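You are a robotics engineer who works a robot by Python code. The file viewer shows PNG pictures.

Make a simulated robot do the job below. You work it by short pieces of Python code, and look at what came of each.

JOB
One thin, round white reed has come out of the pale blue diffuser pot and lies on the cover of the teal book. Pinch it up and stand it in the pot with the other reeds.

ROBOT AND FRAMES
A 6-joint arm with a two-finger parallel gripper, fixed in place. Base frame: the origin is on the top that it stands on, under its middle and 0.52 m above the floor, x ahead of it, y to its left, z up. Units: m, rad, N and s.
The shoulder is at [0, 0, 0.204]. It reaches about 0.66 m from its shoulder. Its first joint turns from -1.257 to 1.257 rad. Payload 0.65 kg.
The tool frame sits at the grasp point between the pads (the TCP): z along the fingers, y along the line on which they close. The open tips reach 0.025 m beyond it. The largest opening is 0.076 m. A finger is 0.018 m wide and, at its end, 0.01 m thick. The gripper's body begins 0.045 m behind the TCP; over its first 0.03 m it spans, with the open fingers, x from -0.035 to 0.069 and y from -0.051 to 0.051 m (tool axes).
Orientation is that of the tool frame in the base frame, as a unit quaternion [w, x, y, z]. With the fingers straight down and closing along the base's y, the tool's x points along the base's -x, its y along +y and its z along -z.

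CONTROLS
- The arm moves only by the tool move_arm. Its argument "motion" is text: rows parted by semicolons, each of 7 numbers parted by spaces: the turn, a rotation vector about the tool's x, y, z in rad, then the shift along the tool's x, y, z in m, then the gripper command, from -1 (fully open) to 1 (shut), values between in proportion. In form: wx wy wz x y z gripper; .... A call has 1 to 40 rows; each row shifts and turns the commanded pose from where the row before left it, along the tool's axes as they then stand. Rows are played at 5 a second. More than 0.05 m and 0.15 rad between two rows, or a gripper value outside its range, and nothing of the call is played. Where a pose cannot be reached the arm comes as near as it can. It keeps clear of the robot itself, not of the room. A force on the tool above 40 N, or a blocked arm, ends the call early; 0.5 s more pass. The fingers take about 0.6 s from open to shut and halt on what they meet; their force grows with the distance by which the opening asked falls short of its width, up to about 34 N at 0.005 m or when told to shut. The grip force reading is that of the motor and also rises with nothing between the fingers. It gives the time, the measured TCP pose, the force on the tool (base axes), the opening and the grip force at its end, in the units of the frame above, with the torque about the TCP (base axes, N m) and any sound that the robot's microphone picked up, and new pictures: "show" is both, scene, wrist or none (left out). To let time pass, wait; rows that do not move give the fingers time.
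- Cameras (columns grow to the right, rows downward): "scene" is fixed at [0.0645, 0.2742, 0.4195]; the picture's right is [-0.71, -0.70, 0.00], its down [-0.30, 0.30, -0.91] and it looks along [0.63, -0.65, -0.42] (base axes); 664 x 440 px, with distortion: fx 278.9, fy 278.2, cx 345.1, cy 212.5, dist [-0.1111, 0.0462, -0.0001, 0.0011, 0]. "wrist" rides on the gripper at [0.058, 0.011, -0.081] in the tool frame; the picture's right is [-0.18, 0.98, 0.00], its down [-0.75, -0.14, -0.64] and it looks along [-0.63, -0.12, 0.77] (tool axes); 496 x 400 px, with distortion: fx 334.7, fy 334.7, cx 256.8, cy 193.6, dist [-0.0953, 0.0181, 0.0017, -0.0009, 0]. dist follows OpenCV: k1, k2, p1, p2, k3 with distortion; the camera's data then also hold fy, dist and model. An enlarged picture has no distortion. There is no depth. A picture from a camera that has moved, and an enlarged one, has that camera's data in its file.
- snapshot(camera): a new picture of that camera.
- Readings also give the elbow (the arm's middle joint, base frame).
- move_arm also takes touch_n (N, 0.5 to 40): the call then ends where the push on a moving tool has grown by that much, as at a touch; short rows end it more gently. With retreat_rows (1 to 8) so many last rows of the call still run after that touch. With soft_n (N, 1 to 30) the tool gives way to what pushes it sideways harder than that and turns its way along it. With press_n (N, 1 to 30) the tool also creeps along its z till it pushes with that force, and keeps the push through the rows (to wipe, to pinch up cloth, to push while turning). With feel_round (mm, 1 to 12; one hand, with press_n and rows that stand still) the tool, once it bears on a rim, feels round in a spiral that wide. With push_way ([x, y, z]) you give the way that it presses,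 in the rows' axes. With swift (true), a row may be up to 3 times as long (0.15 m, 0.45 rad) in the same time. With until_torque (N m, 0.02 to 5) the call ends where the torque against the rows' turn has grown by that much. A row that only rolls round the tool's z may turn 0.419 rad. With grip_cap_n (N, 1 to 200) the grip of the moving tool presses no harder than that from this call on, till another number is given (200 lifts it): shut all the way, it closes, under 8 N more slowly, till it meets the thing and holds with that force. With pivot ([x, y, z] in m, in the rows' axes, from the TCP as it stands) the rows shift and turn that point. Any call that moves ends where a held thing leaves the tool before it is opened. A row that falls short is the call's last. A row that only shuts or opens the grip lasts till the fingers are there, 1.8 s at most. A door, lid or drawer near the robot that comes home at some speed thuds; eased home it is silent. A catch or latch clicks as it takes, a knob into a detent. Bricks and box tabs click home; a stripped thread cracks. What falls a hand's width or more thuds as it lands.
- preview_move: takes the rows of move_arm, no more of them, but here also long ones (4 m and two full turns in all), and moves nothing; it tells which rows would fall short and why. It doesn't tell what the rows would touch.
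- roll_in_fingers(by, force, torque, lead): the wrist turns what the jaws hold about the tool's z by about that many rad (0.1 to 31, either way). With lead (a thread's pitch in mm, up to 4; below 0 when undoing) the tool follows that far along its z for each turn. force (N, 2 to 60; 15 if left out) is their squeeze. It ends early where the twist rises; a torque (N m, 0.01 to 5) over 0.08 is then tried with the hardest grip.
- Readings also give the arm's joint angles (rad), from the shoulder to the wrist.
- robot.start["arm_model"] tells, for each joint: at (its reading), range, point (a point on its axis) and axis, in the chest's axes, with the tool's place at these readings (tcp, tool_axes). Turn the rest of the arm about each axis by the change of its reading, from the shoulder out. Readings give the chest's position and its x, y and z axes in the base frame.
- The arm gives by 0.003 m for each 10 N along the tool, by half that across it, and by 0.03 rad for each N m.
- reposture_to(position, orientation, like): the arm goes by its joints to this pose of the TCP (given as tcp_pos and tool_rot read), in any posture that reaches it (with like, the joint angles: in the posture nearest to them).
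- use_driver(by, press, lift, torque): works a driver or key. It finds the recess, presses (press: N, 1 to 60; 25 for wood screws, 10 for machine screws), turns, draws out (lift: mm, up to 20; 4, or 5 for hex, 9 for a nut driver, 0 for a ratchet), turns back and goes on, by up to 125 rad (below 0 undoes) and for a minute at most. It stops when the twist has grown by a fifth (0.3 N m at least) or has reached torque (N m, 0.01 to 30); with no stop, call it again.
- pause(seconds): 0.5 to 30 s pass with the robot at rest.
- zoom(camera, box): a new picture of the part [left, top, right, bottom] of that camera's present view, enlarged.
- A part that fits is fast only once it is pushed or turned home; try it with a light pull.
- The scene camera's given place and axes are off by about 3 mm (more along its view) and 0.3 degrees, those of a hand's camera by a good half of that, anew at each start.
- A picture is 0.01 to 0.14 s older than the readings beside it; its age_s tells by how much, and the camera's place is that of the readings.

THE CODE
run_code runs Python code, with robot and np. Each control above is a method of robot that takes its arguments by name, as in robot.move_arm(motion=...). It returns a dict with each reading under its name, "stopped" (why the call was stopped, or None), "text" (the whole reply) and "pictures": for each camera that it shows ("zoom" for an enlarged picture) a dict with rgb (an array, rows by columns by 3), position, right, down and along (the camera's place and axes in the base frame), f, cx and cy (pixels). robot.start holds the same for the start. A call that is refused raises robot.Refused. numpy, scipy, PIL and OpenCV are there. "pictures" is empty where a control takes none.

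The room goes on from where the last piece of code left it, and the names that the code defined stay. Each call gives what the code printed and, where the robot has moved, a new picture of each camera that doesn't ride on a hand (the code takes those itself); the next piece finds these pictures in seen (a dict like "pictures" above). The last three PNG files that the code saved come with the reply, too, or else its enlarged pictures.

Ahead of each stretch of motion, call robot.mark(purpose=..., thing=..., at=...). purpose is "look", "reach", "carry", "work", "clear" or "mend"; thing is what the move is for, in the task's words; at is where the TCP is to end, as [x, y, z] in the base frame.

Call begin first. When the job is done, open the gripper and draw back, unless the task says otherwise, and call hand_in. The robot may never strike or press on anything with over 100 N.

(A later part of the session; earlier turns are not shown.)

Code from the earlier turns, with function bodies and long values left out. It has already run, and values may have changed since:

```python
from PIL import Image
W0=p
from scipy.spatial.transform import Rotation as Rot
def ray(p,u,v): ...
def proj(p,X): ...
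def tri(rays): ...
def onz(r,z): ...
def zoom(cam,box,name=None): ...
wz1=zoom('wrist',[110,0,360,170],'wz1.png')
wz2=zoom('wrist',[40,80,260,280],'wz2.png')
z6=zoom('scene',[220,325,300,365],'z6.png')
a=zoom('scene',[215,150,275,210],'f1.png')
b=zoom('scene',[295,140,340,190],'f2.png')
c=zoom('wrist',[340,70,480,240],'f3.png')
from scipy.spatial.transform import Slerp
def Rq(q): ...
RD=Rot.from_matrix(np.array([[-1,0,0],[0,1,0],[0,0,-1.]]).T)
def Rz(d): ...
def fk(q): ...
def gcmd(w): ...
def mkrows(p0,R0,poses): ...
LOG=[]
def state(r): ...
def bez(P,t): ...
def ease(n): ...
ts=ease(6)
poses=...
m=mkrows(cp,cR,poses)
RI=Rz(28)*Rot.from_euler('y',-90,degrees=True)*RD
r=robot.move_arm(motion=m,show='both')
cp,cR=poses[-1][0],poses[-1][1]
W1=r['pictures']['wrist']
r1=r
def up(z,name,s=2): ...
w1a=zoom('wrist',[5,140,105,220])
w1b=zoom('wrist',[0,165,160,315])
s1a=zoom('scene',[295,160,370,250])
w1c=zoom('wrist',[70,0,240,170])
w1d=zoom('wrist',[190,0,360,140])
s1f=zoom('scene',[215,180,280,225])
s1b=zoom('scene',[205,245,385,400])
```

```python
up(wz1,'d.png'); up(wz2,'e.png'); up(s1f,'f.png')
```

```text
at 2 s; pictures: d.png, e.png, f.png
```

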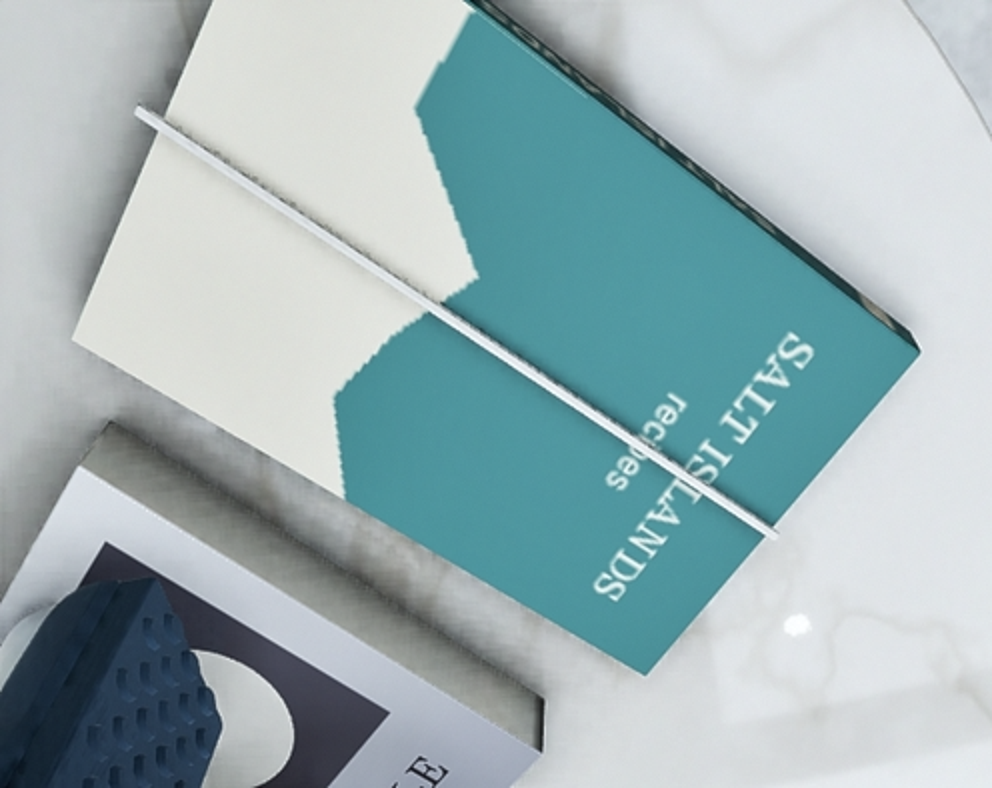

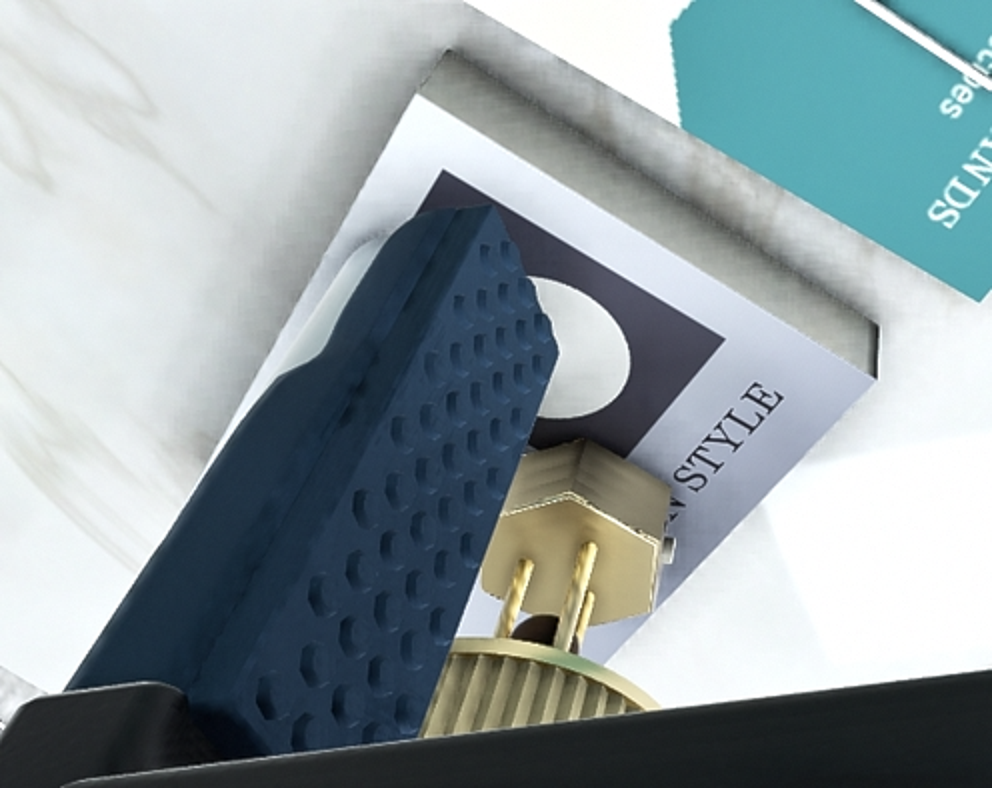

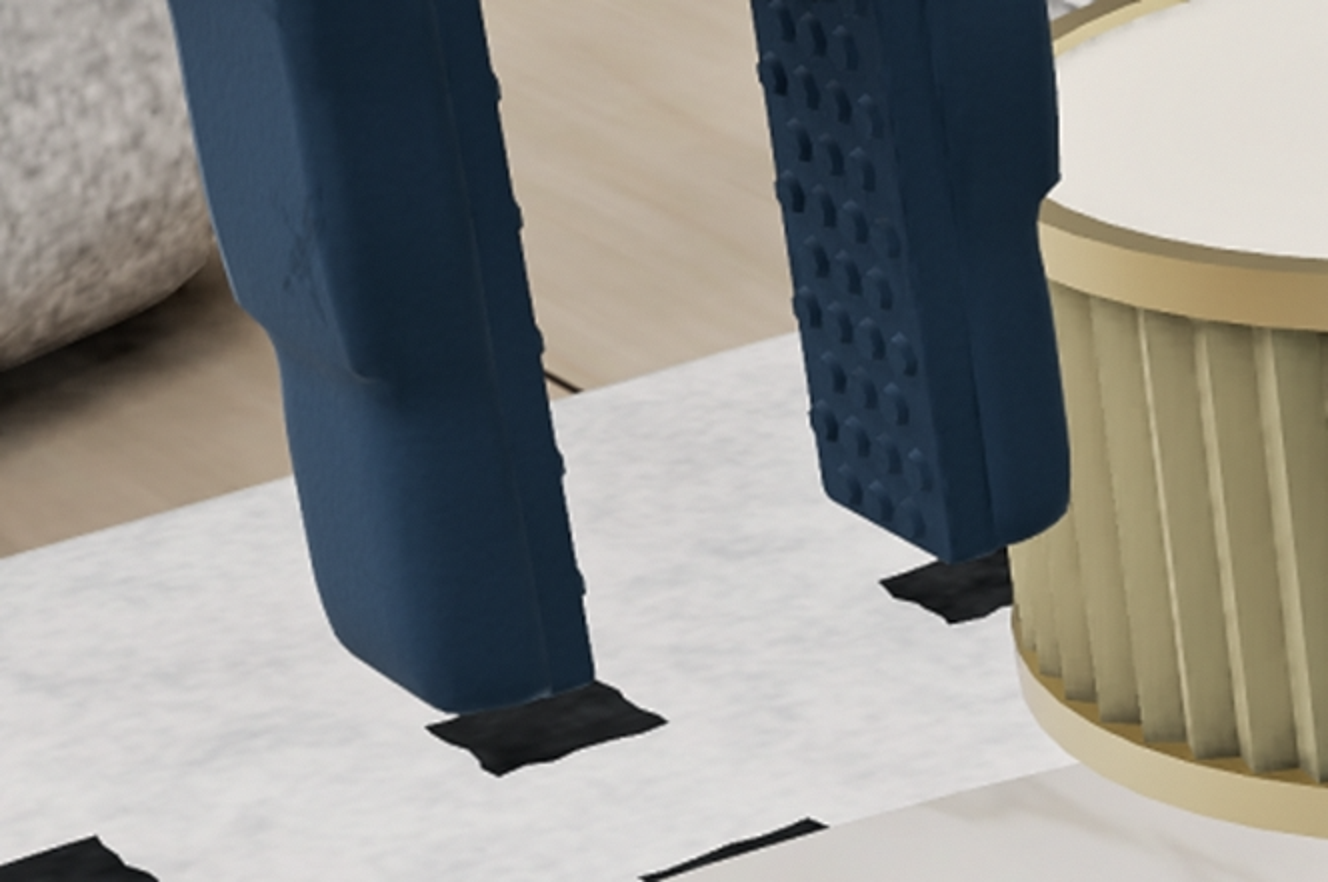

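```python
from scipy.optimize import least_squares
def axes(p): 
    M=np.array([p['right'],p['down'],p['along']]).T
    return Rot.from_matrix(M)
ST={0:fk(robot.start['arm_model']['at']),1:fk(r1['joint angles'])}
WID={0:0.076,1:0.0243}
RWC=Rot.concatenate([ST[0][1].inv()*axes(W0),ST[1][1].inv()*axes(W1)]).mean()
PWC=np.array([0.058,0.011,-0.081])
S0=robot.start['pictures']['scene']
OBS=[]
def ob(cam,z,s=2,sig=1.5,**pts):
    for n,(u,v) in pts.items():
        OBS.append((cam,n,np.array([((u+.5)/s-.5-z['cx'])/z['f'],((v+.5)/s-.5-z['cy'])/z['f']]),np.hypot(sig/s/z['f'],0.0003)))
ob('s',s1b,tFL=(394,372),tFR=(1016,367),tNL=(212,788),v1=(797,434),v2=(718,586),v3=(840,675),rfar=(307,544),rnear=(1051,538),sqL=(631,225),sqR=(919,236),bNL=(474,254),bNR=(964,274),lb=(711,111))
ob('s',s1a,mouth=(644,667),top1a=(496,144))
ob(0,wz1,tFL=(646,676),tFR=(72,339),tNL=(920,352),v1=(334,398),v2=(479,277),v3=(415,108),rfar=(777,536),rnear=(137,110),sqL=(390,713),sqR=(106,541),bNL=(543,753),bNR=(80,466))
ob(0,wz2,lb=(582,438))
ob(1,w1c,tFR=(175,83),v1=(549,172),sqR=(237,381),sqL=(642,636),bNR=(190,266),bNL=(854,695))
ob(1,w1d,tFL=(433,706),tNL=(897,109),rfar=(651,451))
ob(1,w1a,sig=2.5,mouth=(464,457))
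ob(1,w1b,top1a=(116,703),lb=(836,27))
# finger corners: name F<station><side>
ob('s',s1f,sig=6,F1p=(596,682),F1m=(948,565))
ob('s',a,s=1,sig=4,F0p=(402,403)); ob('s',b,s=1,sig=4,F0m=(333,396))
ob(1,w1d,sig=4,F1p=(565,590),F1m=(167,659))
ob(0,c,s=1,sig=3,F0p=(139,57)); ob(0,wz2,sig=4,F0m=(495,202))
PLANES=[['tFL','tFR','tNL','v1','v2','v3'],['sqL','sqR','bNL','bNR']]
EXTRA=[]
def BA(verbose=True,sp=0.0007,sr=0.0012):
    names=sorted({o[1] for o in OBS if o[1][0] not in 'FT'}); sts=sorted(ST)
    tn=sorted({o[1][2:] for o in OBS if o[1][0]=='T'})
    def unpack(x):
        cams={'s':(S0['position']+x[0:3],Rot.from_rotvec(x[3:6])*axes(S0))}; tools={}
        for i,s in enumerate(sts):
            d=x[15+6*i:21+6*i]; p=ST[s][0]+d[:3]; R=Rot.from_rotvec(d[3:])*ST[s][1]
            tools[s]=(p,R); cams[s]=(p+R.apply(PWC+x[6:9]),R*Rot.from_rotvec(x[9:12])*RWC)
        k=15+6*len(sts)
        P={n:x[k+3*i:k+3*i+3] for i,n in enumerate(names+tn)}
        for s in sts:
            for sd,sg in(('p',1),('m',-1)):
                P['F%d%s'%(s,sd)]=tools[s][0]+tools[s][1].apply([0.009+x[12],sg*(WID[s]/2+0.0005+x[13]),0.025+x[14]])
            for n in tn: P['T%d%s'%(s,n)]=tools[s][0]+tools[s][1].apply(P[n])
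        return cams,tools,P
    def res(x,show=False):
        cams,tools,P=unpack(x); out=[]
        cm={k:(v[0],v[1].as_matrix()) for k,v in cams.items()}
        for cam,n,uv,sg in OBS:
            q=(P[n]-cm[cam][0])@cm[cam][1]; e=(q[:2]/q[2]-uv)/sg; out+=list(e)
            if show and np.abs(e).max()>1.5: print(cam,n,e)
        out+=list(x[0:3]/0.0035)+list(x[3:6]/0.005)+list(x[6:9]/0.002)+list(x[9:12]/0.0035)+list(x[12:15]/0.0006)
        for i in range(len(sts)): out+=list(x[15+6*i:18+6*i]/sp)+list(x[18+6*i:21+6*i]/sr)
        for pl in PLANES:
            zz=np.array([P[n][2] for n in pl]); out+=list((zz-zz.mean())/0.0003)
        for f in EXTRA: out+=list(f(P,tools))
        return np.array(out)
    x0=np.zeros(15+6*len(sts)+3*len(names+tn)); cams,_,_=unpack(x0)
    for i,n in enumerate(names):
        rs=[]
        for cam,nn,uv,sg in OBS:
            if nn==n:
                d=cams[cam][1].apply([*uv,1]); rs.append((cams[cam][0],d/np.linalg.norm(d)))
        x0[15+6*len(sts)+3*i:][:3]=tri(rs)[0]
    for i,n in enumerate(tn): x0[15+6*len(sts)+3*(len(names)+i):][:3]=TINIT[n]
    so=least_squares(res,x0,x_scale=0.001)
    cams,tools,P=unpack(so.x); sd=np.sqrt(np.diag(np.linalg.inv(so.jac.T@so.jac)))
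    res(so.x,True); print('cost',so.cost,'n',len(so.fun)-len(x0)); print(so.x[:15]); print(so.x[15:15+6*len(sts)].reshape(-1,6))
    if verbose:
        for i,n in enumerate(names+tn): print(n,P[n],sd[15+6*len(sts)+3*i:][:3])
    return cams,tools,P
CAMS,TOOLS,P=BA()
print(np.linalg.norm(P['rfar']-P['rnear']))
```

```text
s lb [ 2.2069 -0.0005]
0 lb [1.8065 0.6591]
cost 8.98014416232216 n 61
[-0.002   0.0017  0.0011 -0.0032  0.0006 -0.0034  0.0006  0.0001  0.0007
 -0.0007 -0.0001 -0.0013 -0.0001  0.0002 -0.    ]
[[ 0.0002 -0.0001 -0.      0.     -0.0003 -0.    ]
 [-0.0001  0.     -0.      0.      0.0003  0.0002]]
bNL [ 0.5553  0.0626 -0.0142] [0.003  0.0014 0.0035]
bNR [ 0.396  -0.0773 -0.0142] [0.0018 0.0023 0.0035]
lb [ 0.5648 -0.0748 -0.0149] [0.0038 0.0029 0.0046]
mouth [ 0.4869 -0.1107  0.1133] [0.0024 0.0027 0.0026]
rfar [ 0.4805  0.1723 -0.0314] [0.0023 0.0011 0.0035]
rnear [ 0.2939 -0.0163 -0.0335] [0.0015 0.0019 0.0037]
sqL [ 0.5226  0.0034 -0.0142] [0.0027 0.0018 0.0035]
sqR [ 0.4261 -0.0805 -0.0142] [0.002  0.0024 0.0035]
tFL [ 0.5378  0.1111 -0.0343] [0.0027 0.0012 0.0034]
tFR [ 0.3581 -0.0691 -0.0343] [0.0016 0.0022 0.0034]
tNL [ 0.419   0.2296 -0.0343] [0.0019 0.0012 0.0034]
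top1a [ 0.4892 -0.0742  0.2511] [0.0024 0.0025 0.0016]
v1 [ 0.3956  0.0167 -0.0342] [0.0018 0.0016 0.0034]
v2 [ 0.3642  0.0792 -0.0342] [0.0016 0.0013 0.0034]
v3 [ 0.3098  0.0713 -0.0343] [0.0014 0.0013 0.0034]
0.265318154795757
at 2 s; pictures: none, as the robot has not moved
```

```python
EXTRA.append(lambda P,t:[(P[n][2]-P['v2'][2]-0.0022)/0.0003 for n in('rfar','rnear')])
CAMS,TOOLS,P=BA()
def cc(cam,z):
    q=dict(z); M=CAMS[cam][1].as_matrix(); q.update(position=CAMS[cam][0],right=M[:,0],down=M[:,1],along=M[:,2]); return q
def ry(cam,z,u,v,s=2): return ray(cc(cam,z),(u+.5)/s-.5,(v+.5)/s-.5)
RE={'1a':dict(top=(496,144),s=[(599,676)],w=[(w1a,(562,462)),(w1a,(407,785)),(w1b,(116,703))]),
    '1b':dict(top=(471,95),s=[(606,660)],w=[(w1a,(451,785)),(w1b,(190,700))]),
    '2':dict(top=(570,63),s=[(621,520)],w=[(w1a,(510,430)),(w1a,(321,785)),(w1b,(22,770))]),
    '3':dict(top=(660,160),s=[(634,686)],w=[(w1a,(508,404)),(w1a,(300,566))]),
    '4':dict(top=(742,69),s=[(685,672)],w=[(w1a,(432,381)),(w1a,(220,589))])}
def fitreeds():
    out={}
    for n,d in RE.items():
        rt=ry('s',s1a,*d['top']); rs=[ry('s',s1a,*q) for q in d['s']]+[ry(1,z,*q) for z,q in d['w']]
        def f(x):
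            A=np.array([x[0],x[1],P['mouth'][2]]);B=x[2:5];u=(B-A)/np.linalg.norm(B-A)
            e=list(np.cross(B-rt[0],rt[1]))
            for o,dd in rs:
                nn=np.cross(u,dd);e.append((o-A)@nn/np.linalg.norm(nn))
            e.append((B[2]-P['top1a'][2])*0.15)
            return np.array(e)*1000
        so=least_squares(f,[*P['mouth'][:2],*onz(rt,0.25)])
        A=np.array([*so.x[:2],P['mouth'][2]]);B=so.x[2:]; out[n]=(A,B)
        u=(B-A)/np.linalg.norm(B-A)
        print(n,'mouth',(A-P['mouth'])[:2]*1000,'top',(B-P['mouth'])*1000,'bottom',(B-0.264*u-P['mouth'])*1000,'res',np.abs(so.fun).max().round(2))
    return out
REEDS=fitreeds()
for uv in [(340,425),(420,370),(588,495),(500,545)]: print(np.linalg.norm(onz(ry(1,w1a,*uv),P['mouth'][2])-P['mouth']))
print(np.linalg.norm(P['rfar']-P['rnear']))
print('dia',np.linalg.norm(np.cross(ry('s',z6,150,195.5,1)[1],ry('s',z6,150,214,1)[1]))*np.linalg.norm(onz(ry('s',z6,150,205,1),-0.032)-CAMS['s'][0]))
```

```text
s lb [ 2.2738 -0.0044]
0 lb [1.8446 0.6861]
cost 9.37662487312588 n 63
[-0.0019  0.0016  0.0011 -0.0035  0.001  -0.0031  0.0006  0.0001  0.0007
 -0.0005  0.0002 -0.0012 -0.0001  0.0002 -0.    ]
[[ 0.0001 -0.0001  0.      0.     -0.0003 -0.0001]
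 [-0.0001 -0.     -0.0001  0.      0.0003  0.0003]]
bNL [ 0.5552  0.0625 -0.0142] [0.003  0.0014 0.0035]
bNR [ 0.3959 -0.0774 -0.0142] [0.0018 0.0023 0.0035]
lb [ 0.5647 -0.0749 -0.015 ] [0.0038 0.0029 0.0046]
mouth [ 0.4867 -0.1106  0.1134] [0.0024 0.0027 0.0026]
rfar [ 0.4807  0.1722 -0.0321] [0.0023 0.0011 0.0034]
rnear [ 0.2935 -0.0158 -0.0322] [0.0014 0.0018 0.0034]
sqL [ 0.5225  0.0034 -0.0142] [0.0027 0.0018 0.0035]
sqR [ 0.426  -0.0805 -0.0142] [0.002  0.0024 0.0035]
tFL [ 0.5377  0.111  -0.0344] [0.0027 0.0012 0.0034]
tFR [ 0.358  -0.0692 -0.0344] [0.0016 0.0022 0.0034]
tNL [ 0.419   0.2296 -0.0343] [0.0019 0.0012 0.0034]
top1a [ 0.489  -0.074   0.2512] [0.0024 0.0025 0.0016]
v1 [ 0.3955  0.0166 -0.0343] [0.0018 0.0016 0.0034]
v2 [ 0.3642  0.0791 -0.0343] [0.0016 0.0013 0.0034]
v3 [ 0.3097  0.0712 -0.0343] [0.0014 0.0013 0.0034]
1a mouth [ 0.4822 13.3723] top [  2.5078  36.3975 137.6564] bottom [  -1.3232   -7.1511 -122.6988] res 0.28
1b mouth [16.54  -1.477] top [ 32.7478  18.0668 138.3108] bottom [   2.3197  -18.6243 -121.3504] res 0.08
2 mouth [ 6.9008 -3.8266] top [ 38.423  -16.1432 137.7639] bottom [ -20.2394    6.7778 -118.6134] res 0.02
3 mouth [-5.9237  8.65  ] top [-40.5467  29.3435 142.0347] bottom [  21.3592   -7.6565 -111.9233] res 0.64
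4 mouth [ -2.4268 -11.9834] top [ -0.0179 -34.1389 140.3055] bottom [  -4.4943    7.0329 -120.4258] res 0.38
0.01289988750192433
0.012379230788993244
0.013257557884322205
0.013149284752367443
0.2653365833088627
dia 0.0040723543415259154
at 2 s; pictures: none, as the robot has not moved
```

```python
ur=P['rfar']-P['rnear']; ur[2]=0; ur/=np.linalg.norm(ur); yaw=np.degrees(np.arctan2(ur[1],ur[0])); print(yaw)
G=P['rfar']-0.036*ur
pre=np.array([G[0],G[1],0.010])
cp,cR=fk(r['joint angles'])
ts=ease(12); sl=Slerp([0,1],Rot.concatenate([cR,Rz(yaw)*RD]))
poses=[(bez([cp,[0.44,0.14,0.23],[G[0],G[1],0.12],pre],t),sl(min(1,t*1.1)),gcmd(0.024)) for t in ts]
m=mkrows(cp,cR,poses)
print(robot.preview_move(motion=m)['text'])
robot.mark(purpose='reach',thing='the white reed on the teal book',at=[float(G[0]),float(G[1]),-0.009])
r=robot.move_arm(motion=m,show='both'); print(r['text']); state(r); r2=r; print('target',pre)
W2=r['pictures']['wrist']; up(W2,'a.png')
w2a=zoom('wrist',[160,60,360,220]); up(w2a,'b.png')
s2a=zoom('scene',[215,305,290,360]); up(s2a,'c.png')
```

```text
45.11787482041424
every row is in reach
t: 4.4
tcp_pos: [0.4539, 0.1477, 0.0118]
tool_rot: [0.004, -0.385, 0.923, -0.001]
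contact_force: [-0.5, -0.5, -0.3]
torque: [-0.01, 0.03, -0.03]
width: 0.0243
gripper_force: 0.1
joint angles: [-0.314, 1.309, 0.0, 1.974, 0.0, 1.566, -0.476]
elbow: [0.1828, 0.0611, 0.2561]
joints allow a turn about the tool's z of: [3.491, -2.443]
chest position: [0.0006, -0.0004, 0.2029]
chest axes: [[1.0, 0.0, 0.0], [0.0, 1.0, 0.0], [0.0, 0.0, 1.0]]
fk [0.4546 0.1476 0.0113] read [0.4539, 0.1477, 0.0118] rot diff [-0.0002 -0.0036  0.0003]
target [0.4553 0.1467 0.01  ]
at 4 s; pictures: scene, a.png, b.png, c.png
```

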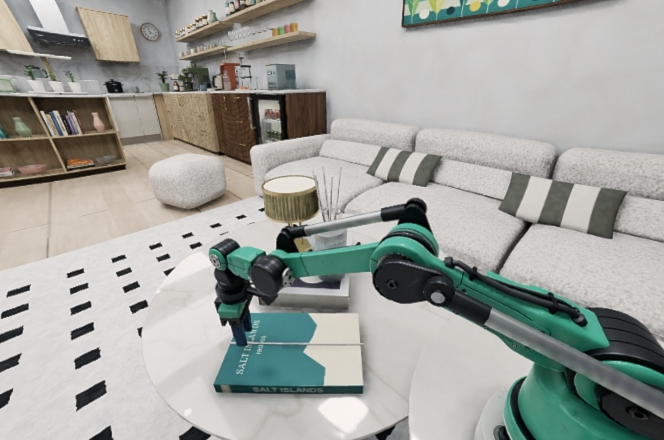

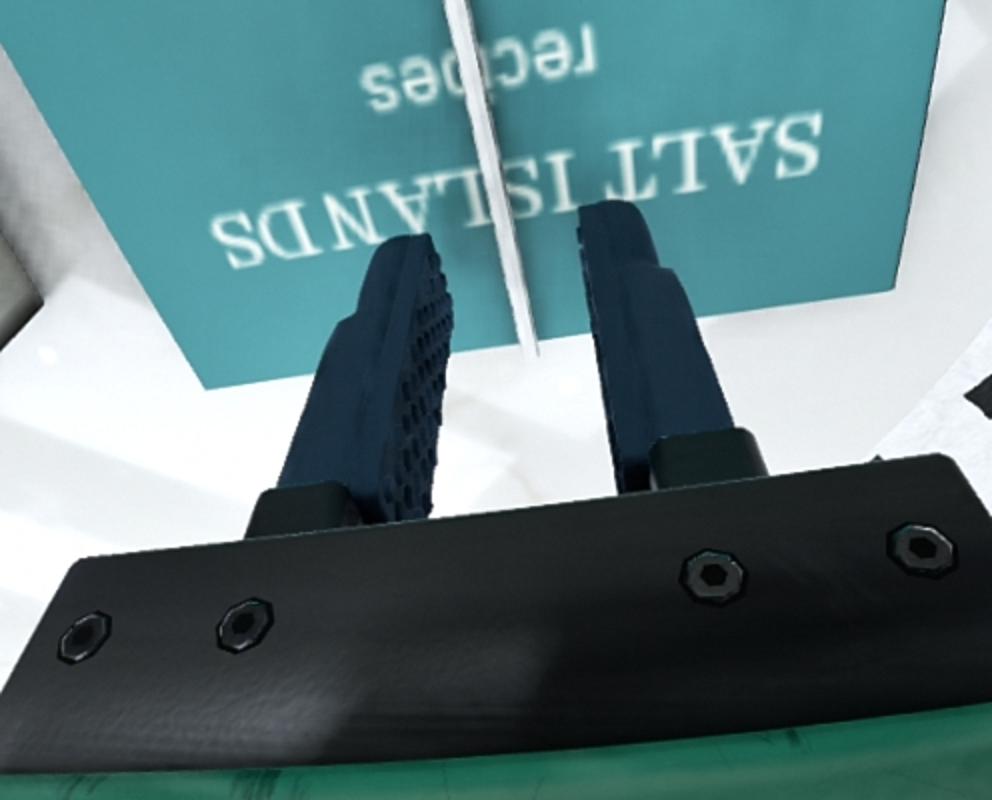

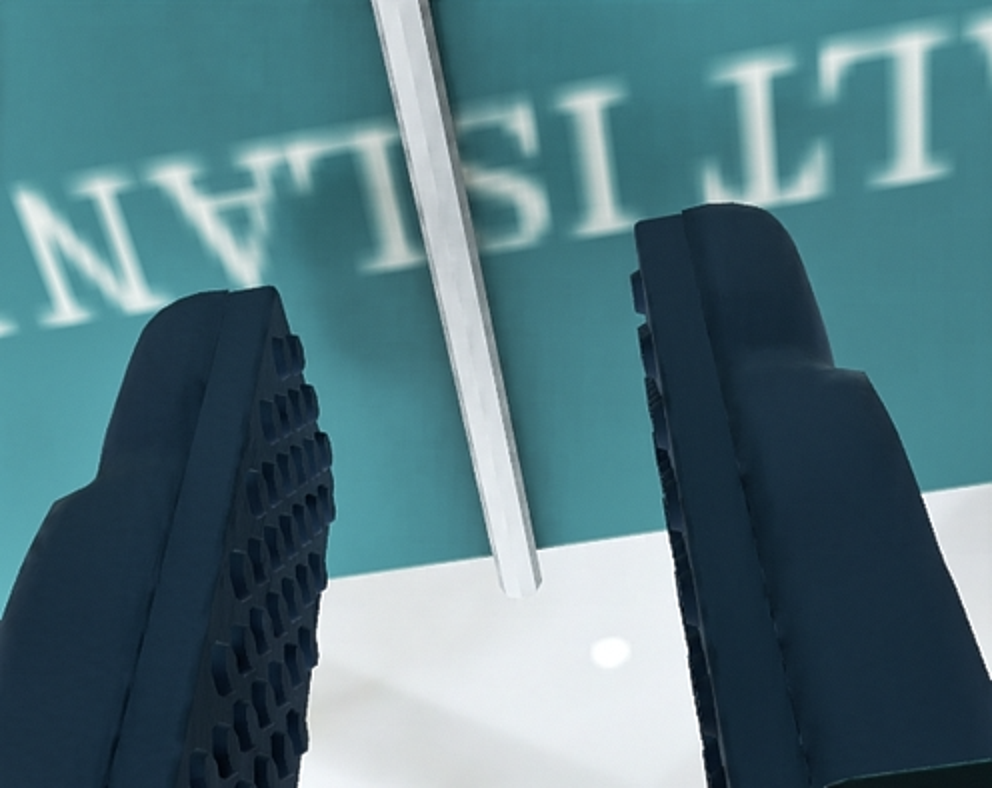

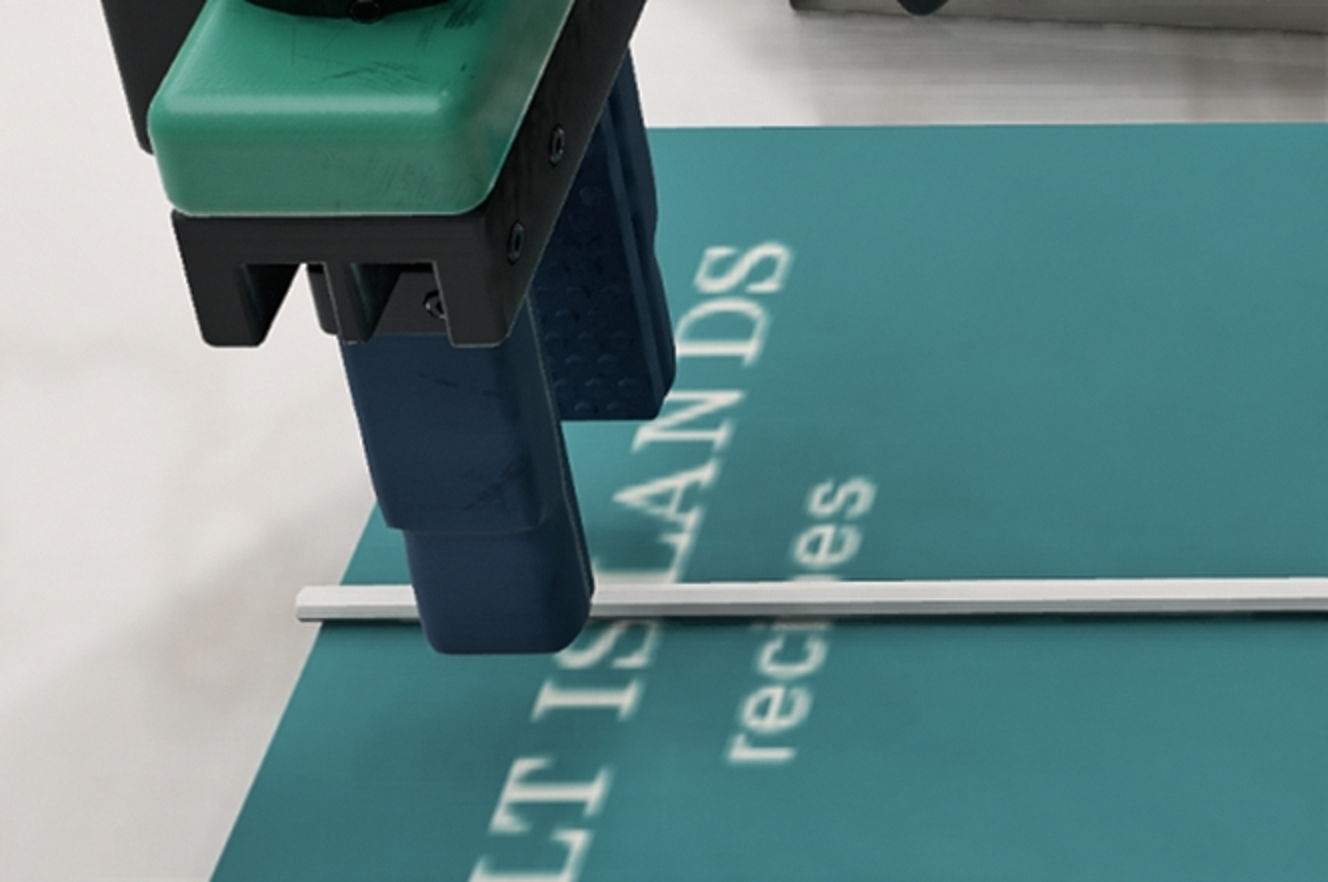

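```python
w2b=zoom('wrist',[60,150,160,230]); up(w2b,'a.png')
w2c=zoom('wrist',[396,100,496,180]); up(w2c,'b.png')
```

```text
at 4 s; pictures: a.png, b.png
```

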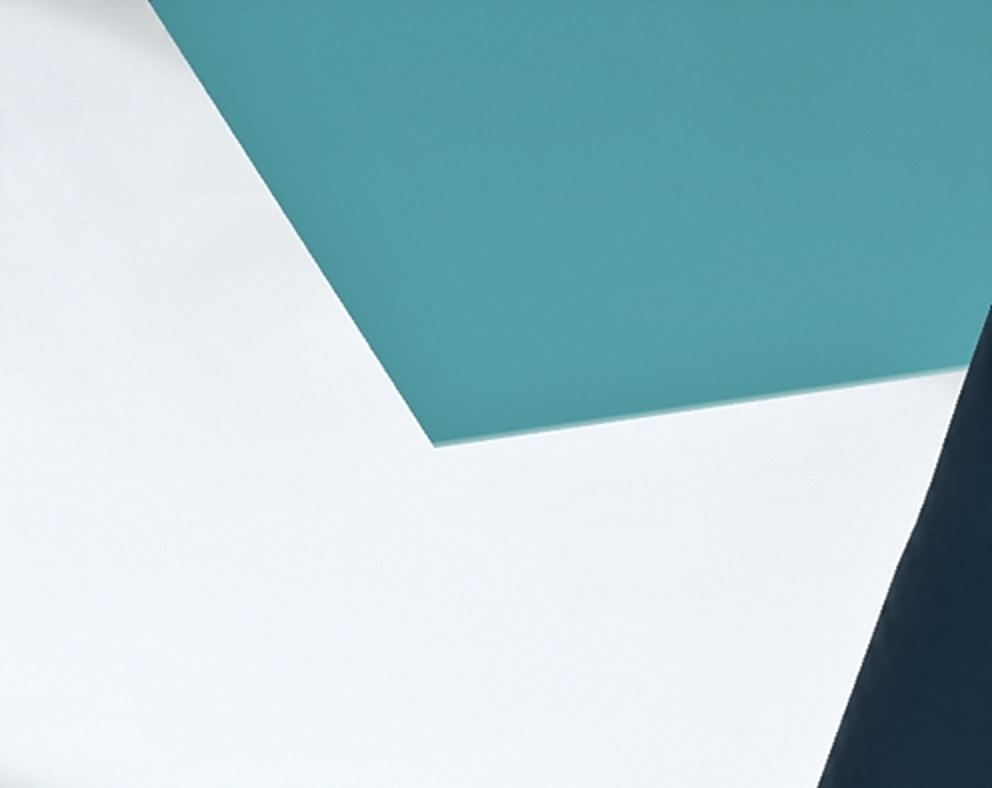

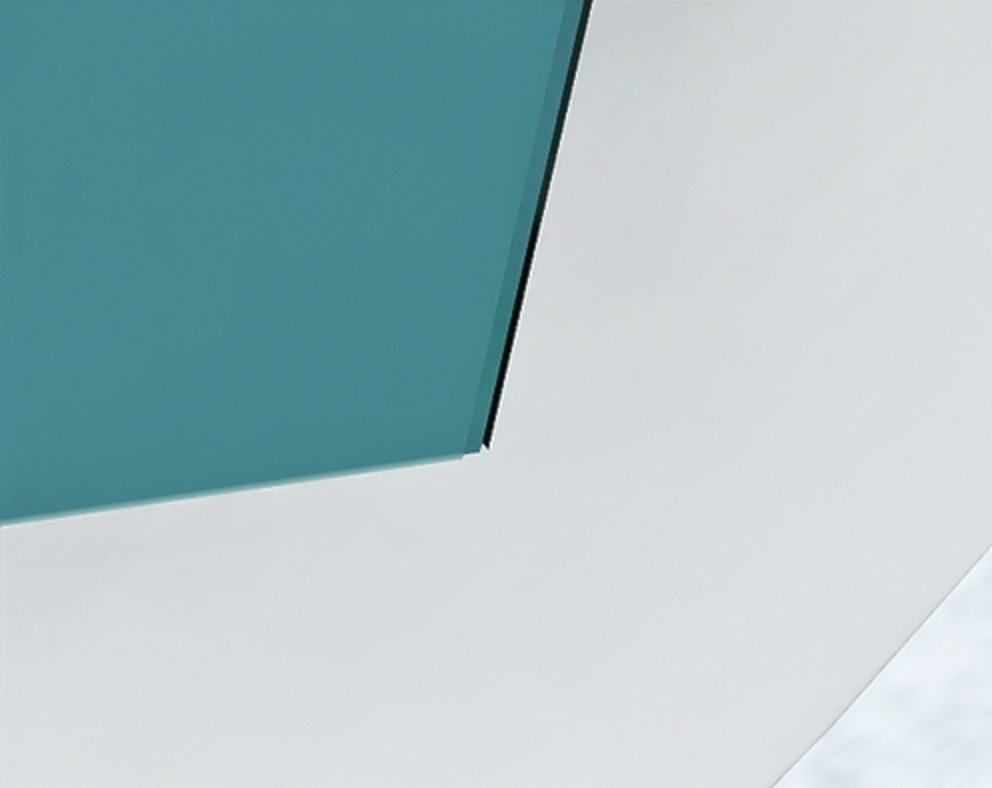

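```python
ST[2]=fk(r2['joint angles']); WID[2]=0.0243
ob(2,w2b,sig=2,tFL=(435,448)); ob(2,w2c,sig=3,tNL=(480,454))
ob(2,w2a,sig=3,rfar=(520,586)); ob(2,w2a,sig=4,F2p=(635,221),F2m=(275,285))
ob('s',s2a,sig=4,F2m=(659,420),rfar=(299,604))
CAMS,TOOLS,P=BA()
tp,tR=TOOLS[2]
for n in('rfar','rnear'): print(n,tR.inv().apply(P[n]-tp))
print(tR.inv().apply(onz(ry(2,w2a,402,5),P['rfar'][2])-tp))
print('W2 rot vs fk',(axes(W2)*RWC.inv()*ST[2][1].inv()).as_rotvec())
```

```text
s lb [ 2.3386 -0.043 ]
0 lb [1.8185 0.6692]
cost 11.070238689485269 n 77
[-0.0027  0.0019  0.0015 -0.0026  0.0007 -0.0028  0.0007  0.0001  0.0009
 -0.0005 -0.0015 -0.0013 -0.0001  0.0002 -0.    ]
[[ 0.0001 -0.      0.0001  0.     -0.0002 -0.0001]
 [ 0.0002  0.0001 -0.0001  0.      0.      0.0003]
 [-0.0002 -0.0001 -0.      0.      0.     -0.    ]]
bNL [ 0.5576  0.0621 -0.0164] [0.0014 0.0009 0.0016]
bNR [ 0.3972 -0.0785 -0.0165] [0.0011 0.0012 0.0016]
lb [ 0.5673 -0.0762 -0.0174] [0.0023 0.0018 0.003 ]
mouth [ 0.4883 -0.1118  0.1121] [0.0016 0.0017 0.0017]
rfar [ 0.4826  0.1724 -0.0345] [0.0009 0.0007 0.0012]
rnear [ 0.2943 -0.0166 -0.0345] [0.001  0.001  0.0012]
sqL [ 0.5247  0.0026 -0.0164] [0.0013 0.001  0.0016]
sqR [ 0.4276 -0.0817 -0.0164] [0.0012 0.0012 0.0016]
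tFL [ 0.54    0.111  -0.0366] [0.001  0.0007 0.0012]
tFR [ 0.3592 -0.0702 -0.0366] [0.001  0.001  0.0012]
tNL [ 0.4205  0.2302 -0.0365] [0.0008 0.0007 0.0012]
top1a [ 0.4901 -0.0748  0.2508] [0.0019 0.0019 0.0013]
v1 [ 0.3968  0.016  -0.0366] [0.0009 0.0008 0.0012]
v2 [ 0.3654  0.0788 -0.0367] [0.0009 0.0008 0.0012]
v3 [ 0.3106  0.0709 -0.0366] [0.0009 0.0008 0.0012]
rfar [-0.0373 -0.0025  0.046 ]
rnear [ 0.2294 -0.0017  0.0448]
[ 0.0197 -0.002   0.0457]
W2 rot vs fk [-0.0004 -0.0004  0.0013]
at 4 s; pictures: none, as the robot has not moved
```

```python
g=gcmd(0.024)
rows=[(0,-0.0007,0.005)]*3+[(0,-0.0002,0.004),(0,0,0.002),(0,0,0.001)]+[(0,0,0.0007)]*5
m='; '.join('0 0 0 %f %f %f %f'%(*d,g) for d in rows)
robot.mark(purpose='reach',thing='the white reed on the teal book',at=[0.456,0.146,-0.0116])
r=robot.move_arm(motion=m,touch_n=2,show='both'); print(r['text']); state(r); r3=r
w3a=zoom('wrist',[160,60,360,220]); up(w3a,'b.png')
s3a=zoom('scene',[215,312,290,367]); up(s3a,'c.png')
```

```text
t: 6.9
tcp_pos: [0.4579, 0.1465, -0.0112]
tool_rot: [0.003, -0.384, 0.923, -0.001]
contact_force: [0.3, -0.9, 0.5]
torque: [0.02, 0.02, 0.01]
width: 0.0243
gripper_force: 0.0
joint angles: [-0.309, 1.405, 0.0, 1.998, 0.0, 1.566, -0.48]
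elbow: [0.187, 0.0592, 0.2376]
joints allow a turn about the tool's z of: [3.491, -2.443]
chest position: [0.0006, -0.0004, 0.2029]
chest axes: [[1.0, 0.0, 0.0], [0.0, 1.0, 0.0], [0.0, 0.0, 1.0]]
stopped in row 10: the force on the tool changed by as much as was asked; the commanded pose now lies on the row's line, as far along as the tool got
fk [ 0.4573  0.146  -0.0119] read [0.4579, 0.1465, -0.0112] rot diff [-0.001  -0.0017 -0.0005]
at 7 s; pictures: scene, b.png, c.png
```

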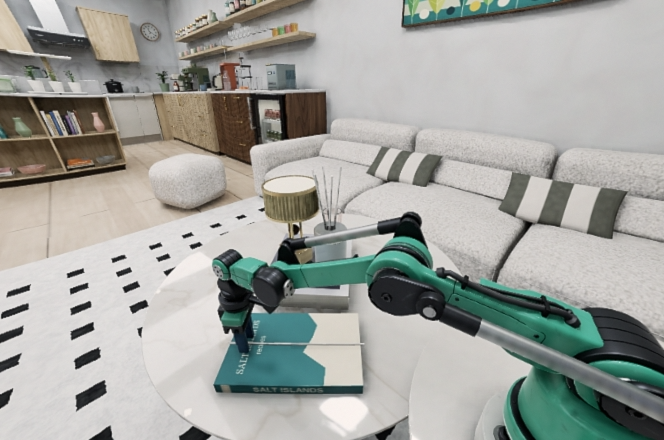

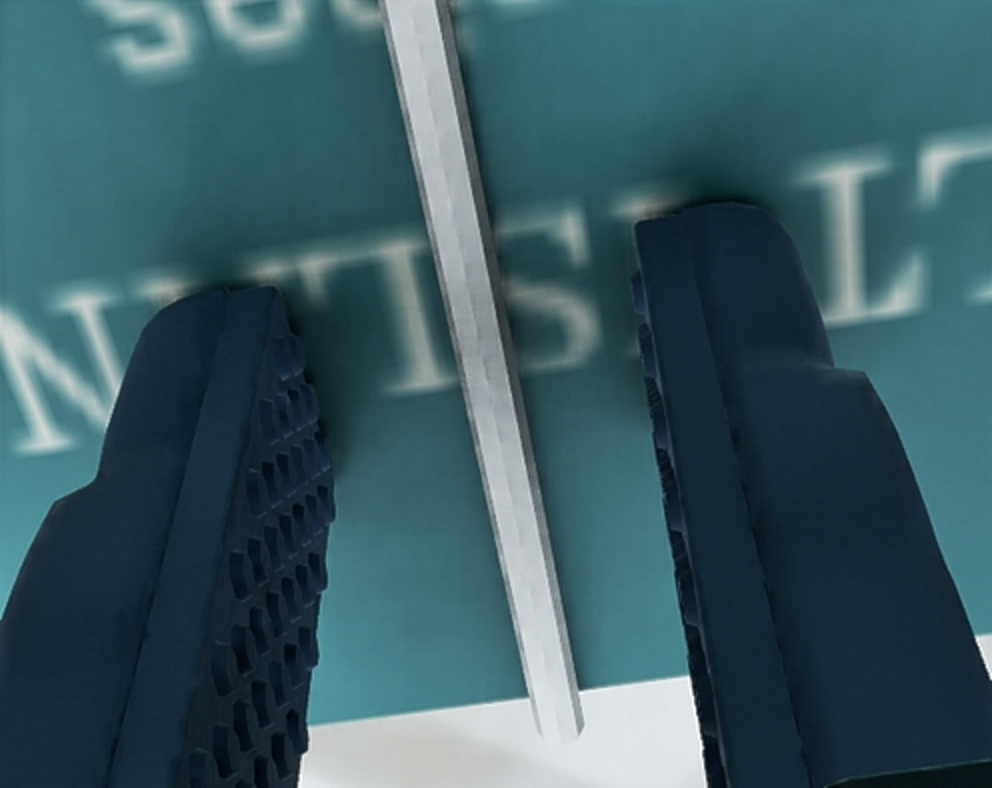

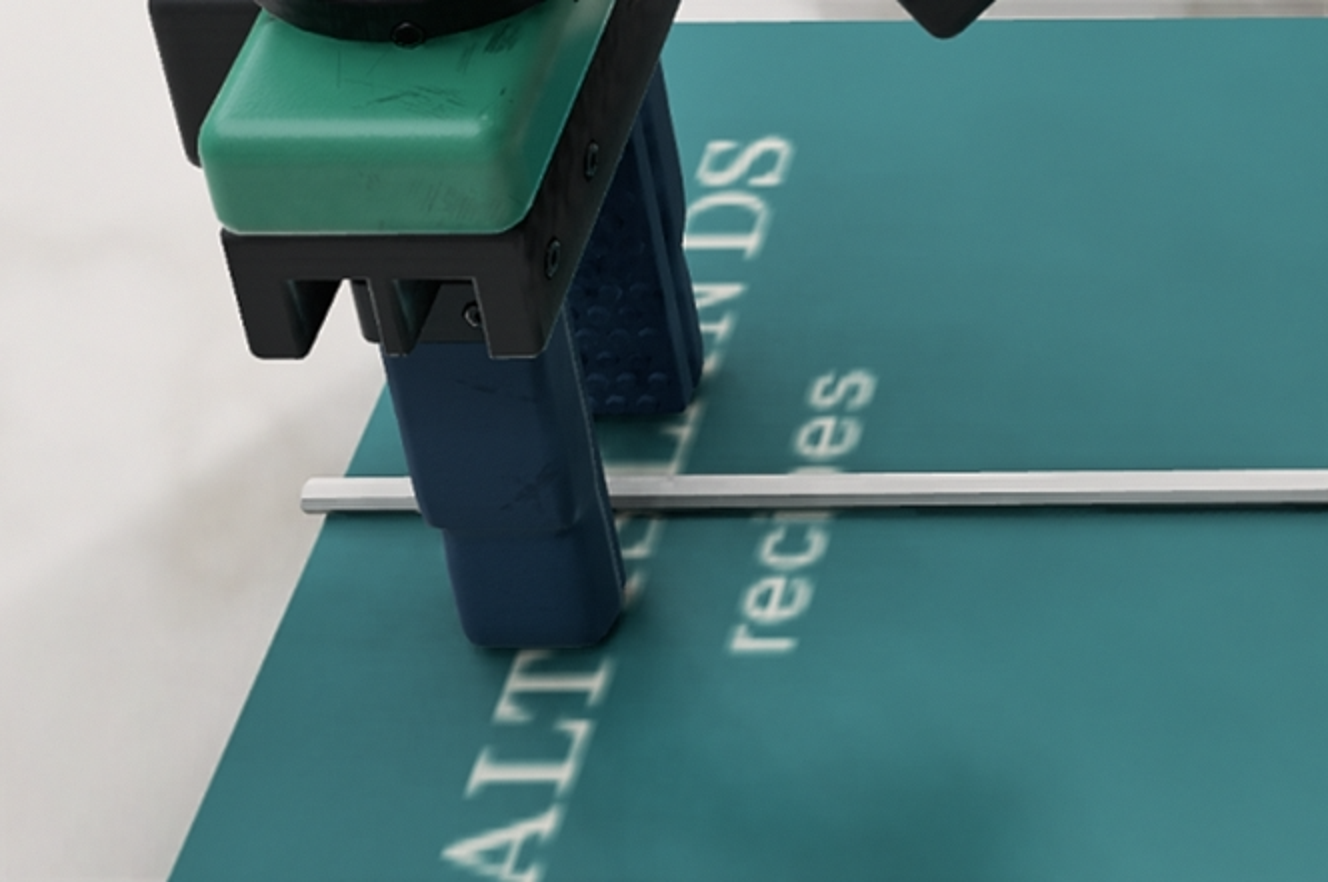

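```python
robot.mark(purpose='reach',thing='the white reed on the teal book',at=[0.457,0.146,-0.0116])
r=robot.move_arm(motion='0 0 0 0 0 0 1; 0 0 0 0 0 0 1',grip_cap_n=12,show='both'); print(r['text']); state(r); r4=r
w4a=zoom('wrist',[160,60,360,220]); up(w4a,'b.png')
s4a=zoom('scene',[205,290,385,400]); up(s4a,'c.png')
```

```text
t: 9.1
tcp_pos: [0.4579, 0.1465, -0.0111]
tool_rot: [0.003, -0.384, 0.923, -0.002]
contact_force: [0.3, -0.2, 0.1]
mean force: [-0.16, 0.1, 0.17]
torque: [-0.03, 0.02, 0.0]
width: 0.0031
gripper_force: 15.3
joint angles: [-0.309, 1.403, 0.0, 1.998, 0.0, 1.566, -0.48]
elbow: [0.187, 0.0592, 0.2376]
joints allow a turn about the tool's z of: [3.491, -2.443]
chest position: [0.0006, -0.0004, 0.2029]
chest axes: [[1.0, 0.0, 0.0], [0.0, 1.0, 0.0], [0.0, 0.0, 1.0]]
fk [ 0.4573  0.146  -0.0115] read [0.4579, 0.1465, -0.0111] rot diff [-0.0028 -0.0025 -0.0005]
at 9 s; pictures: scene, b.png, c.png
```

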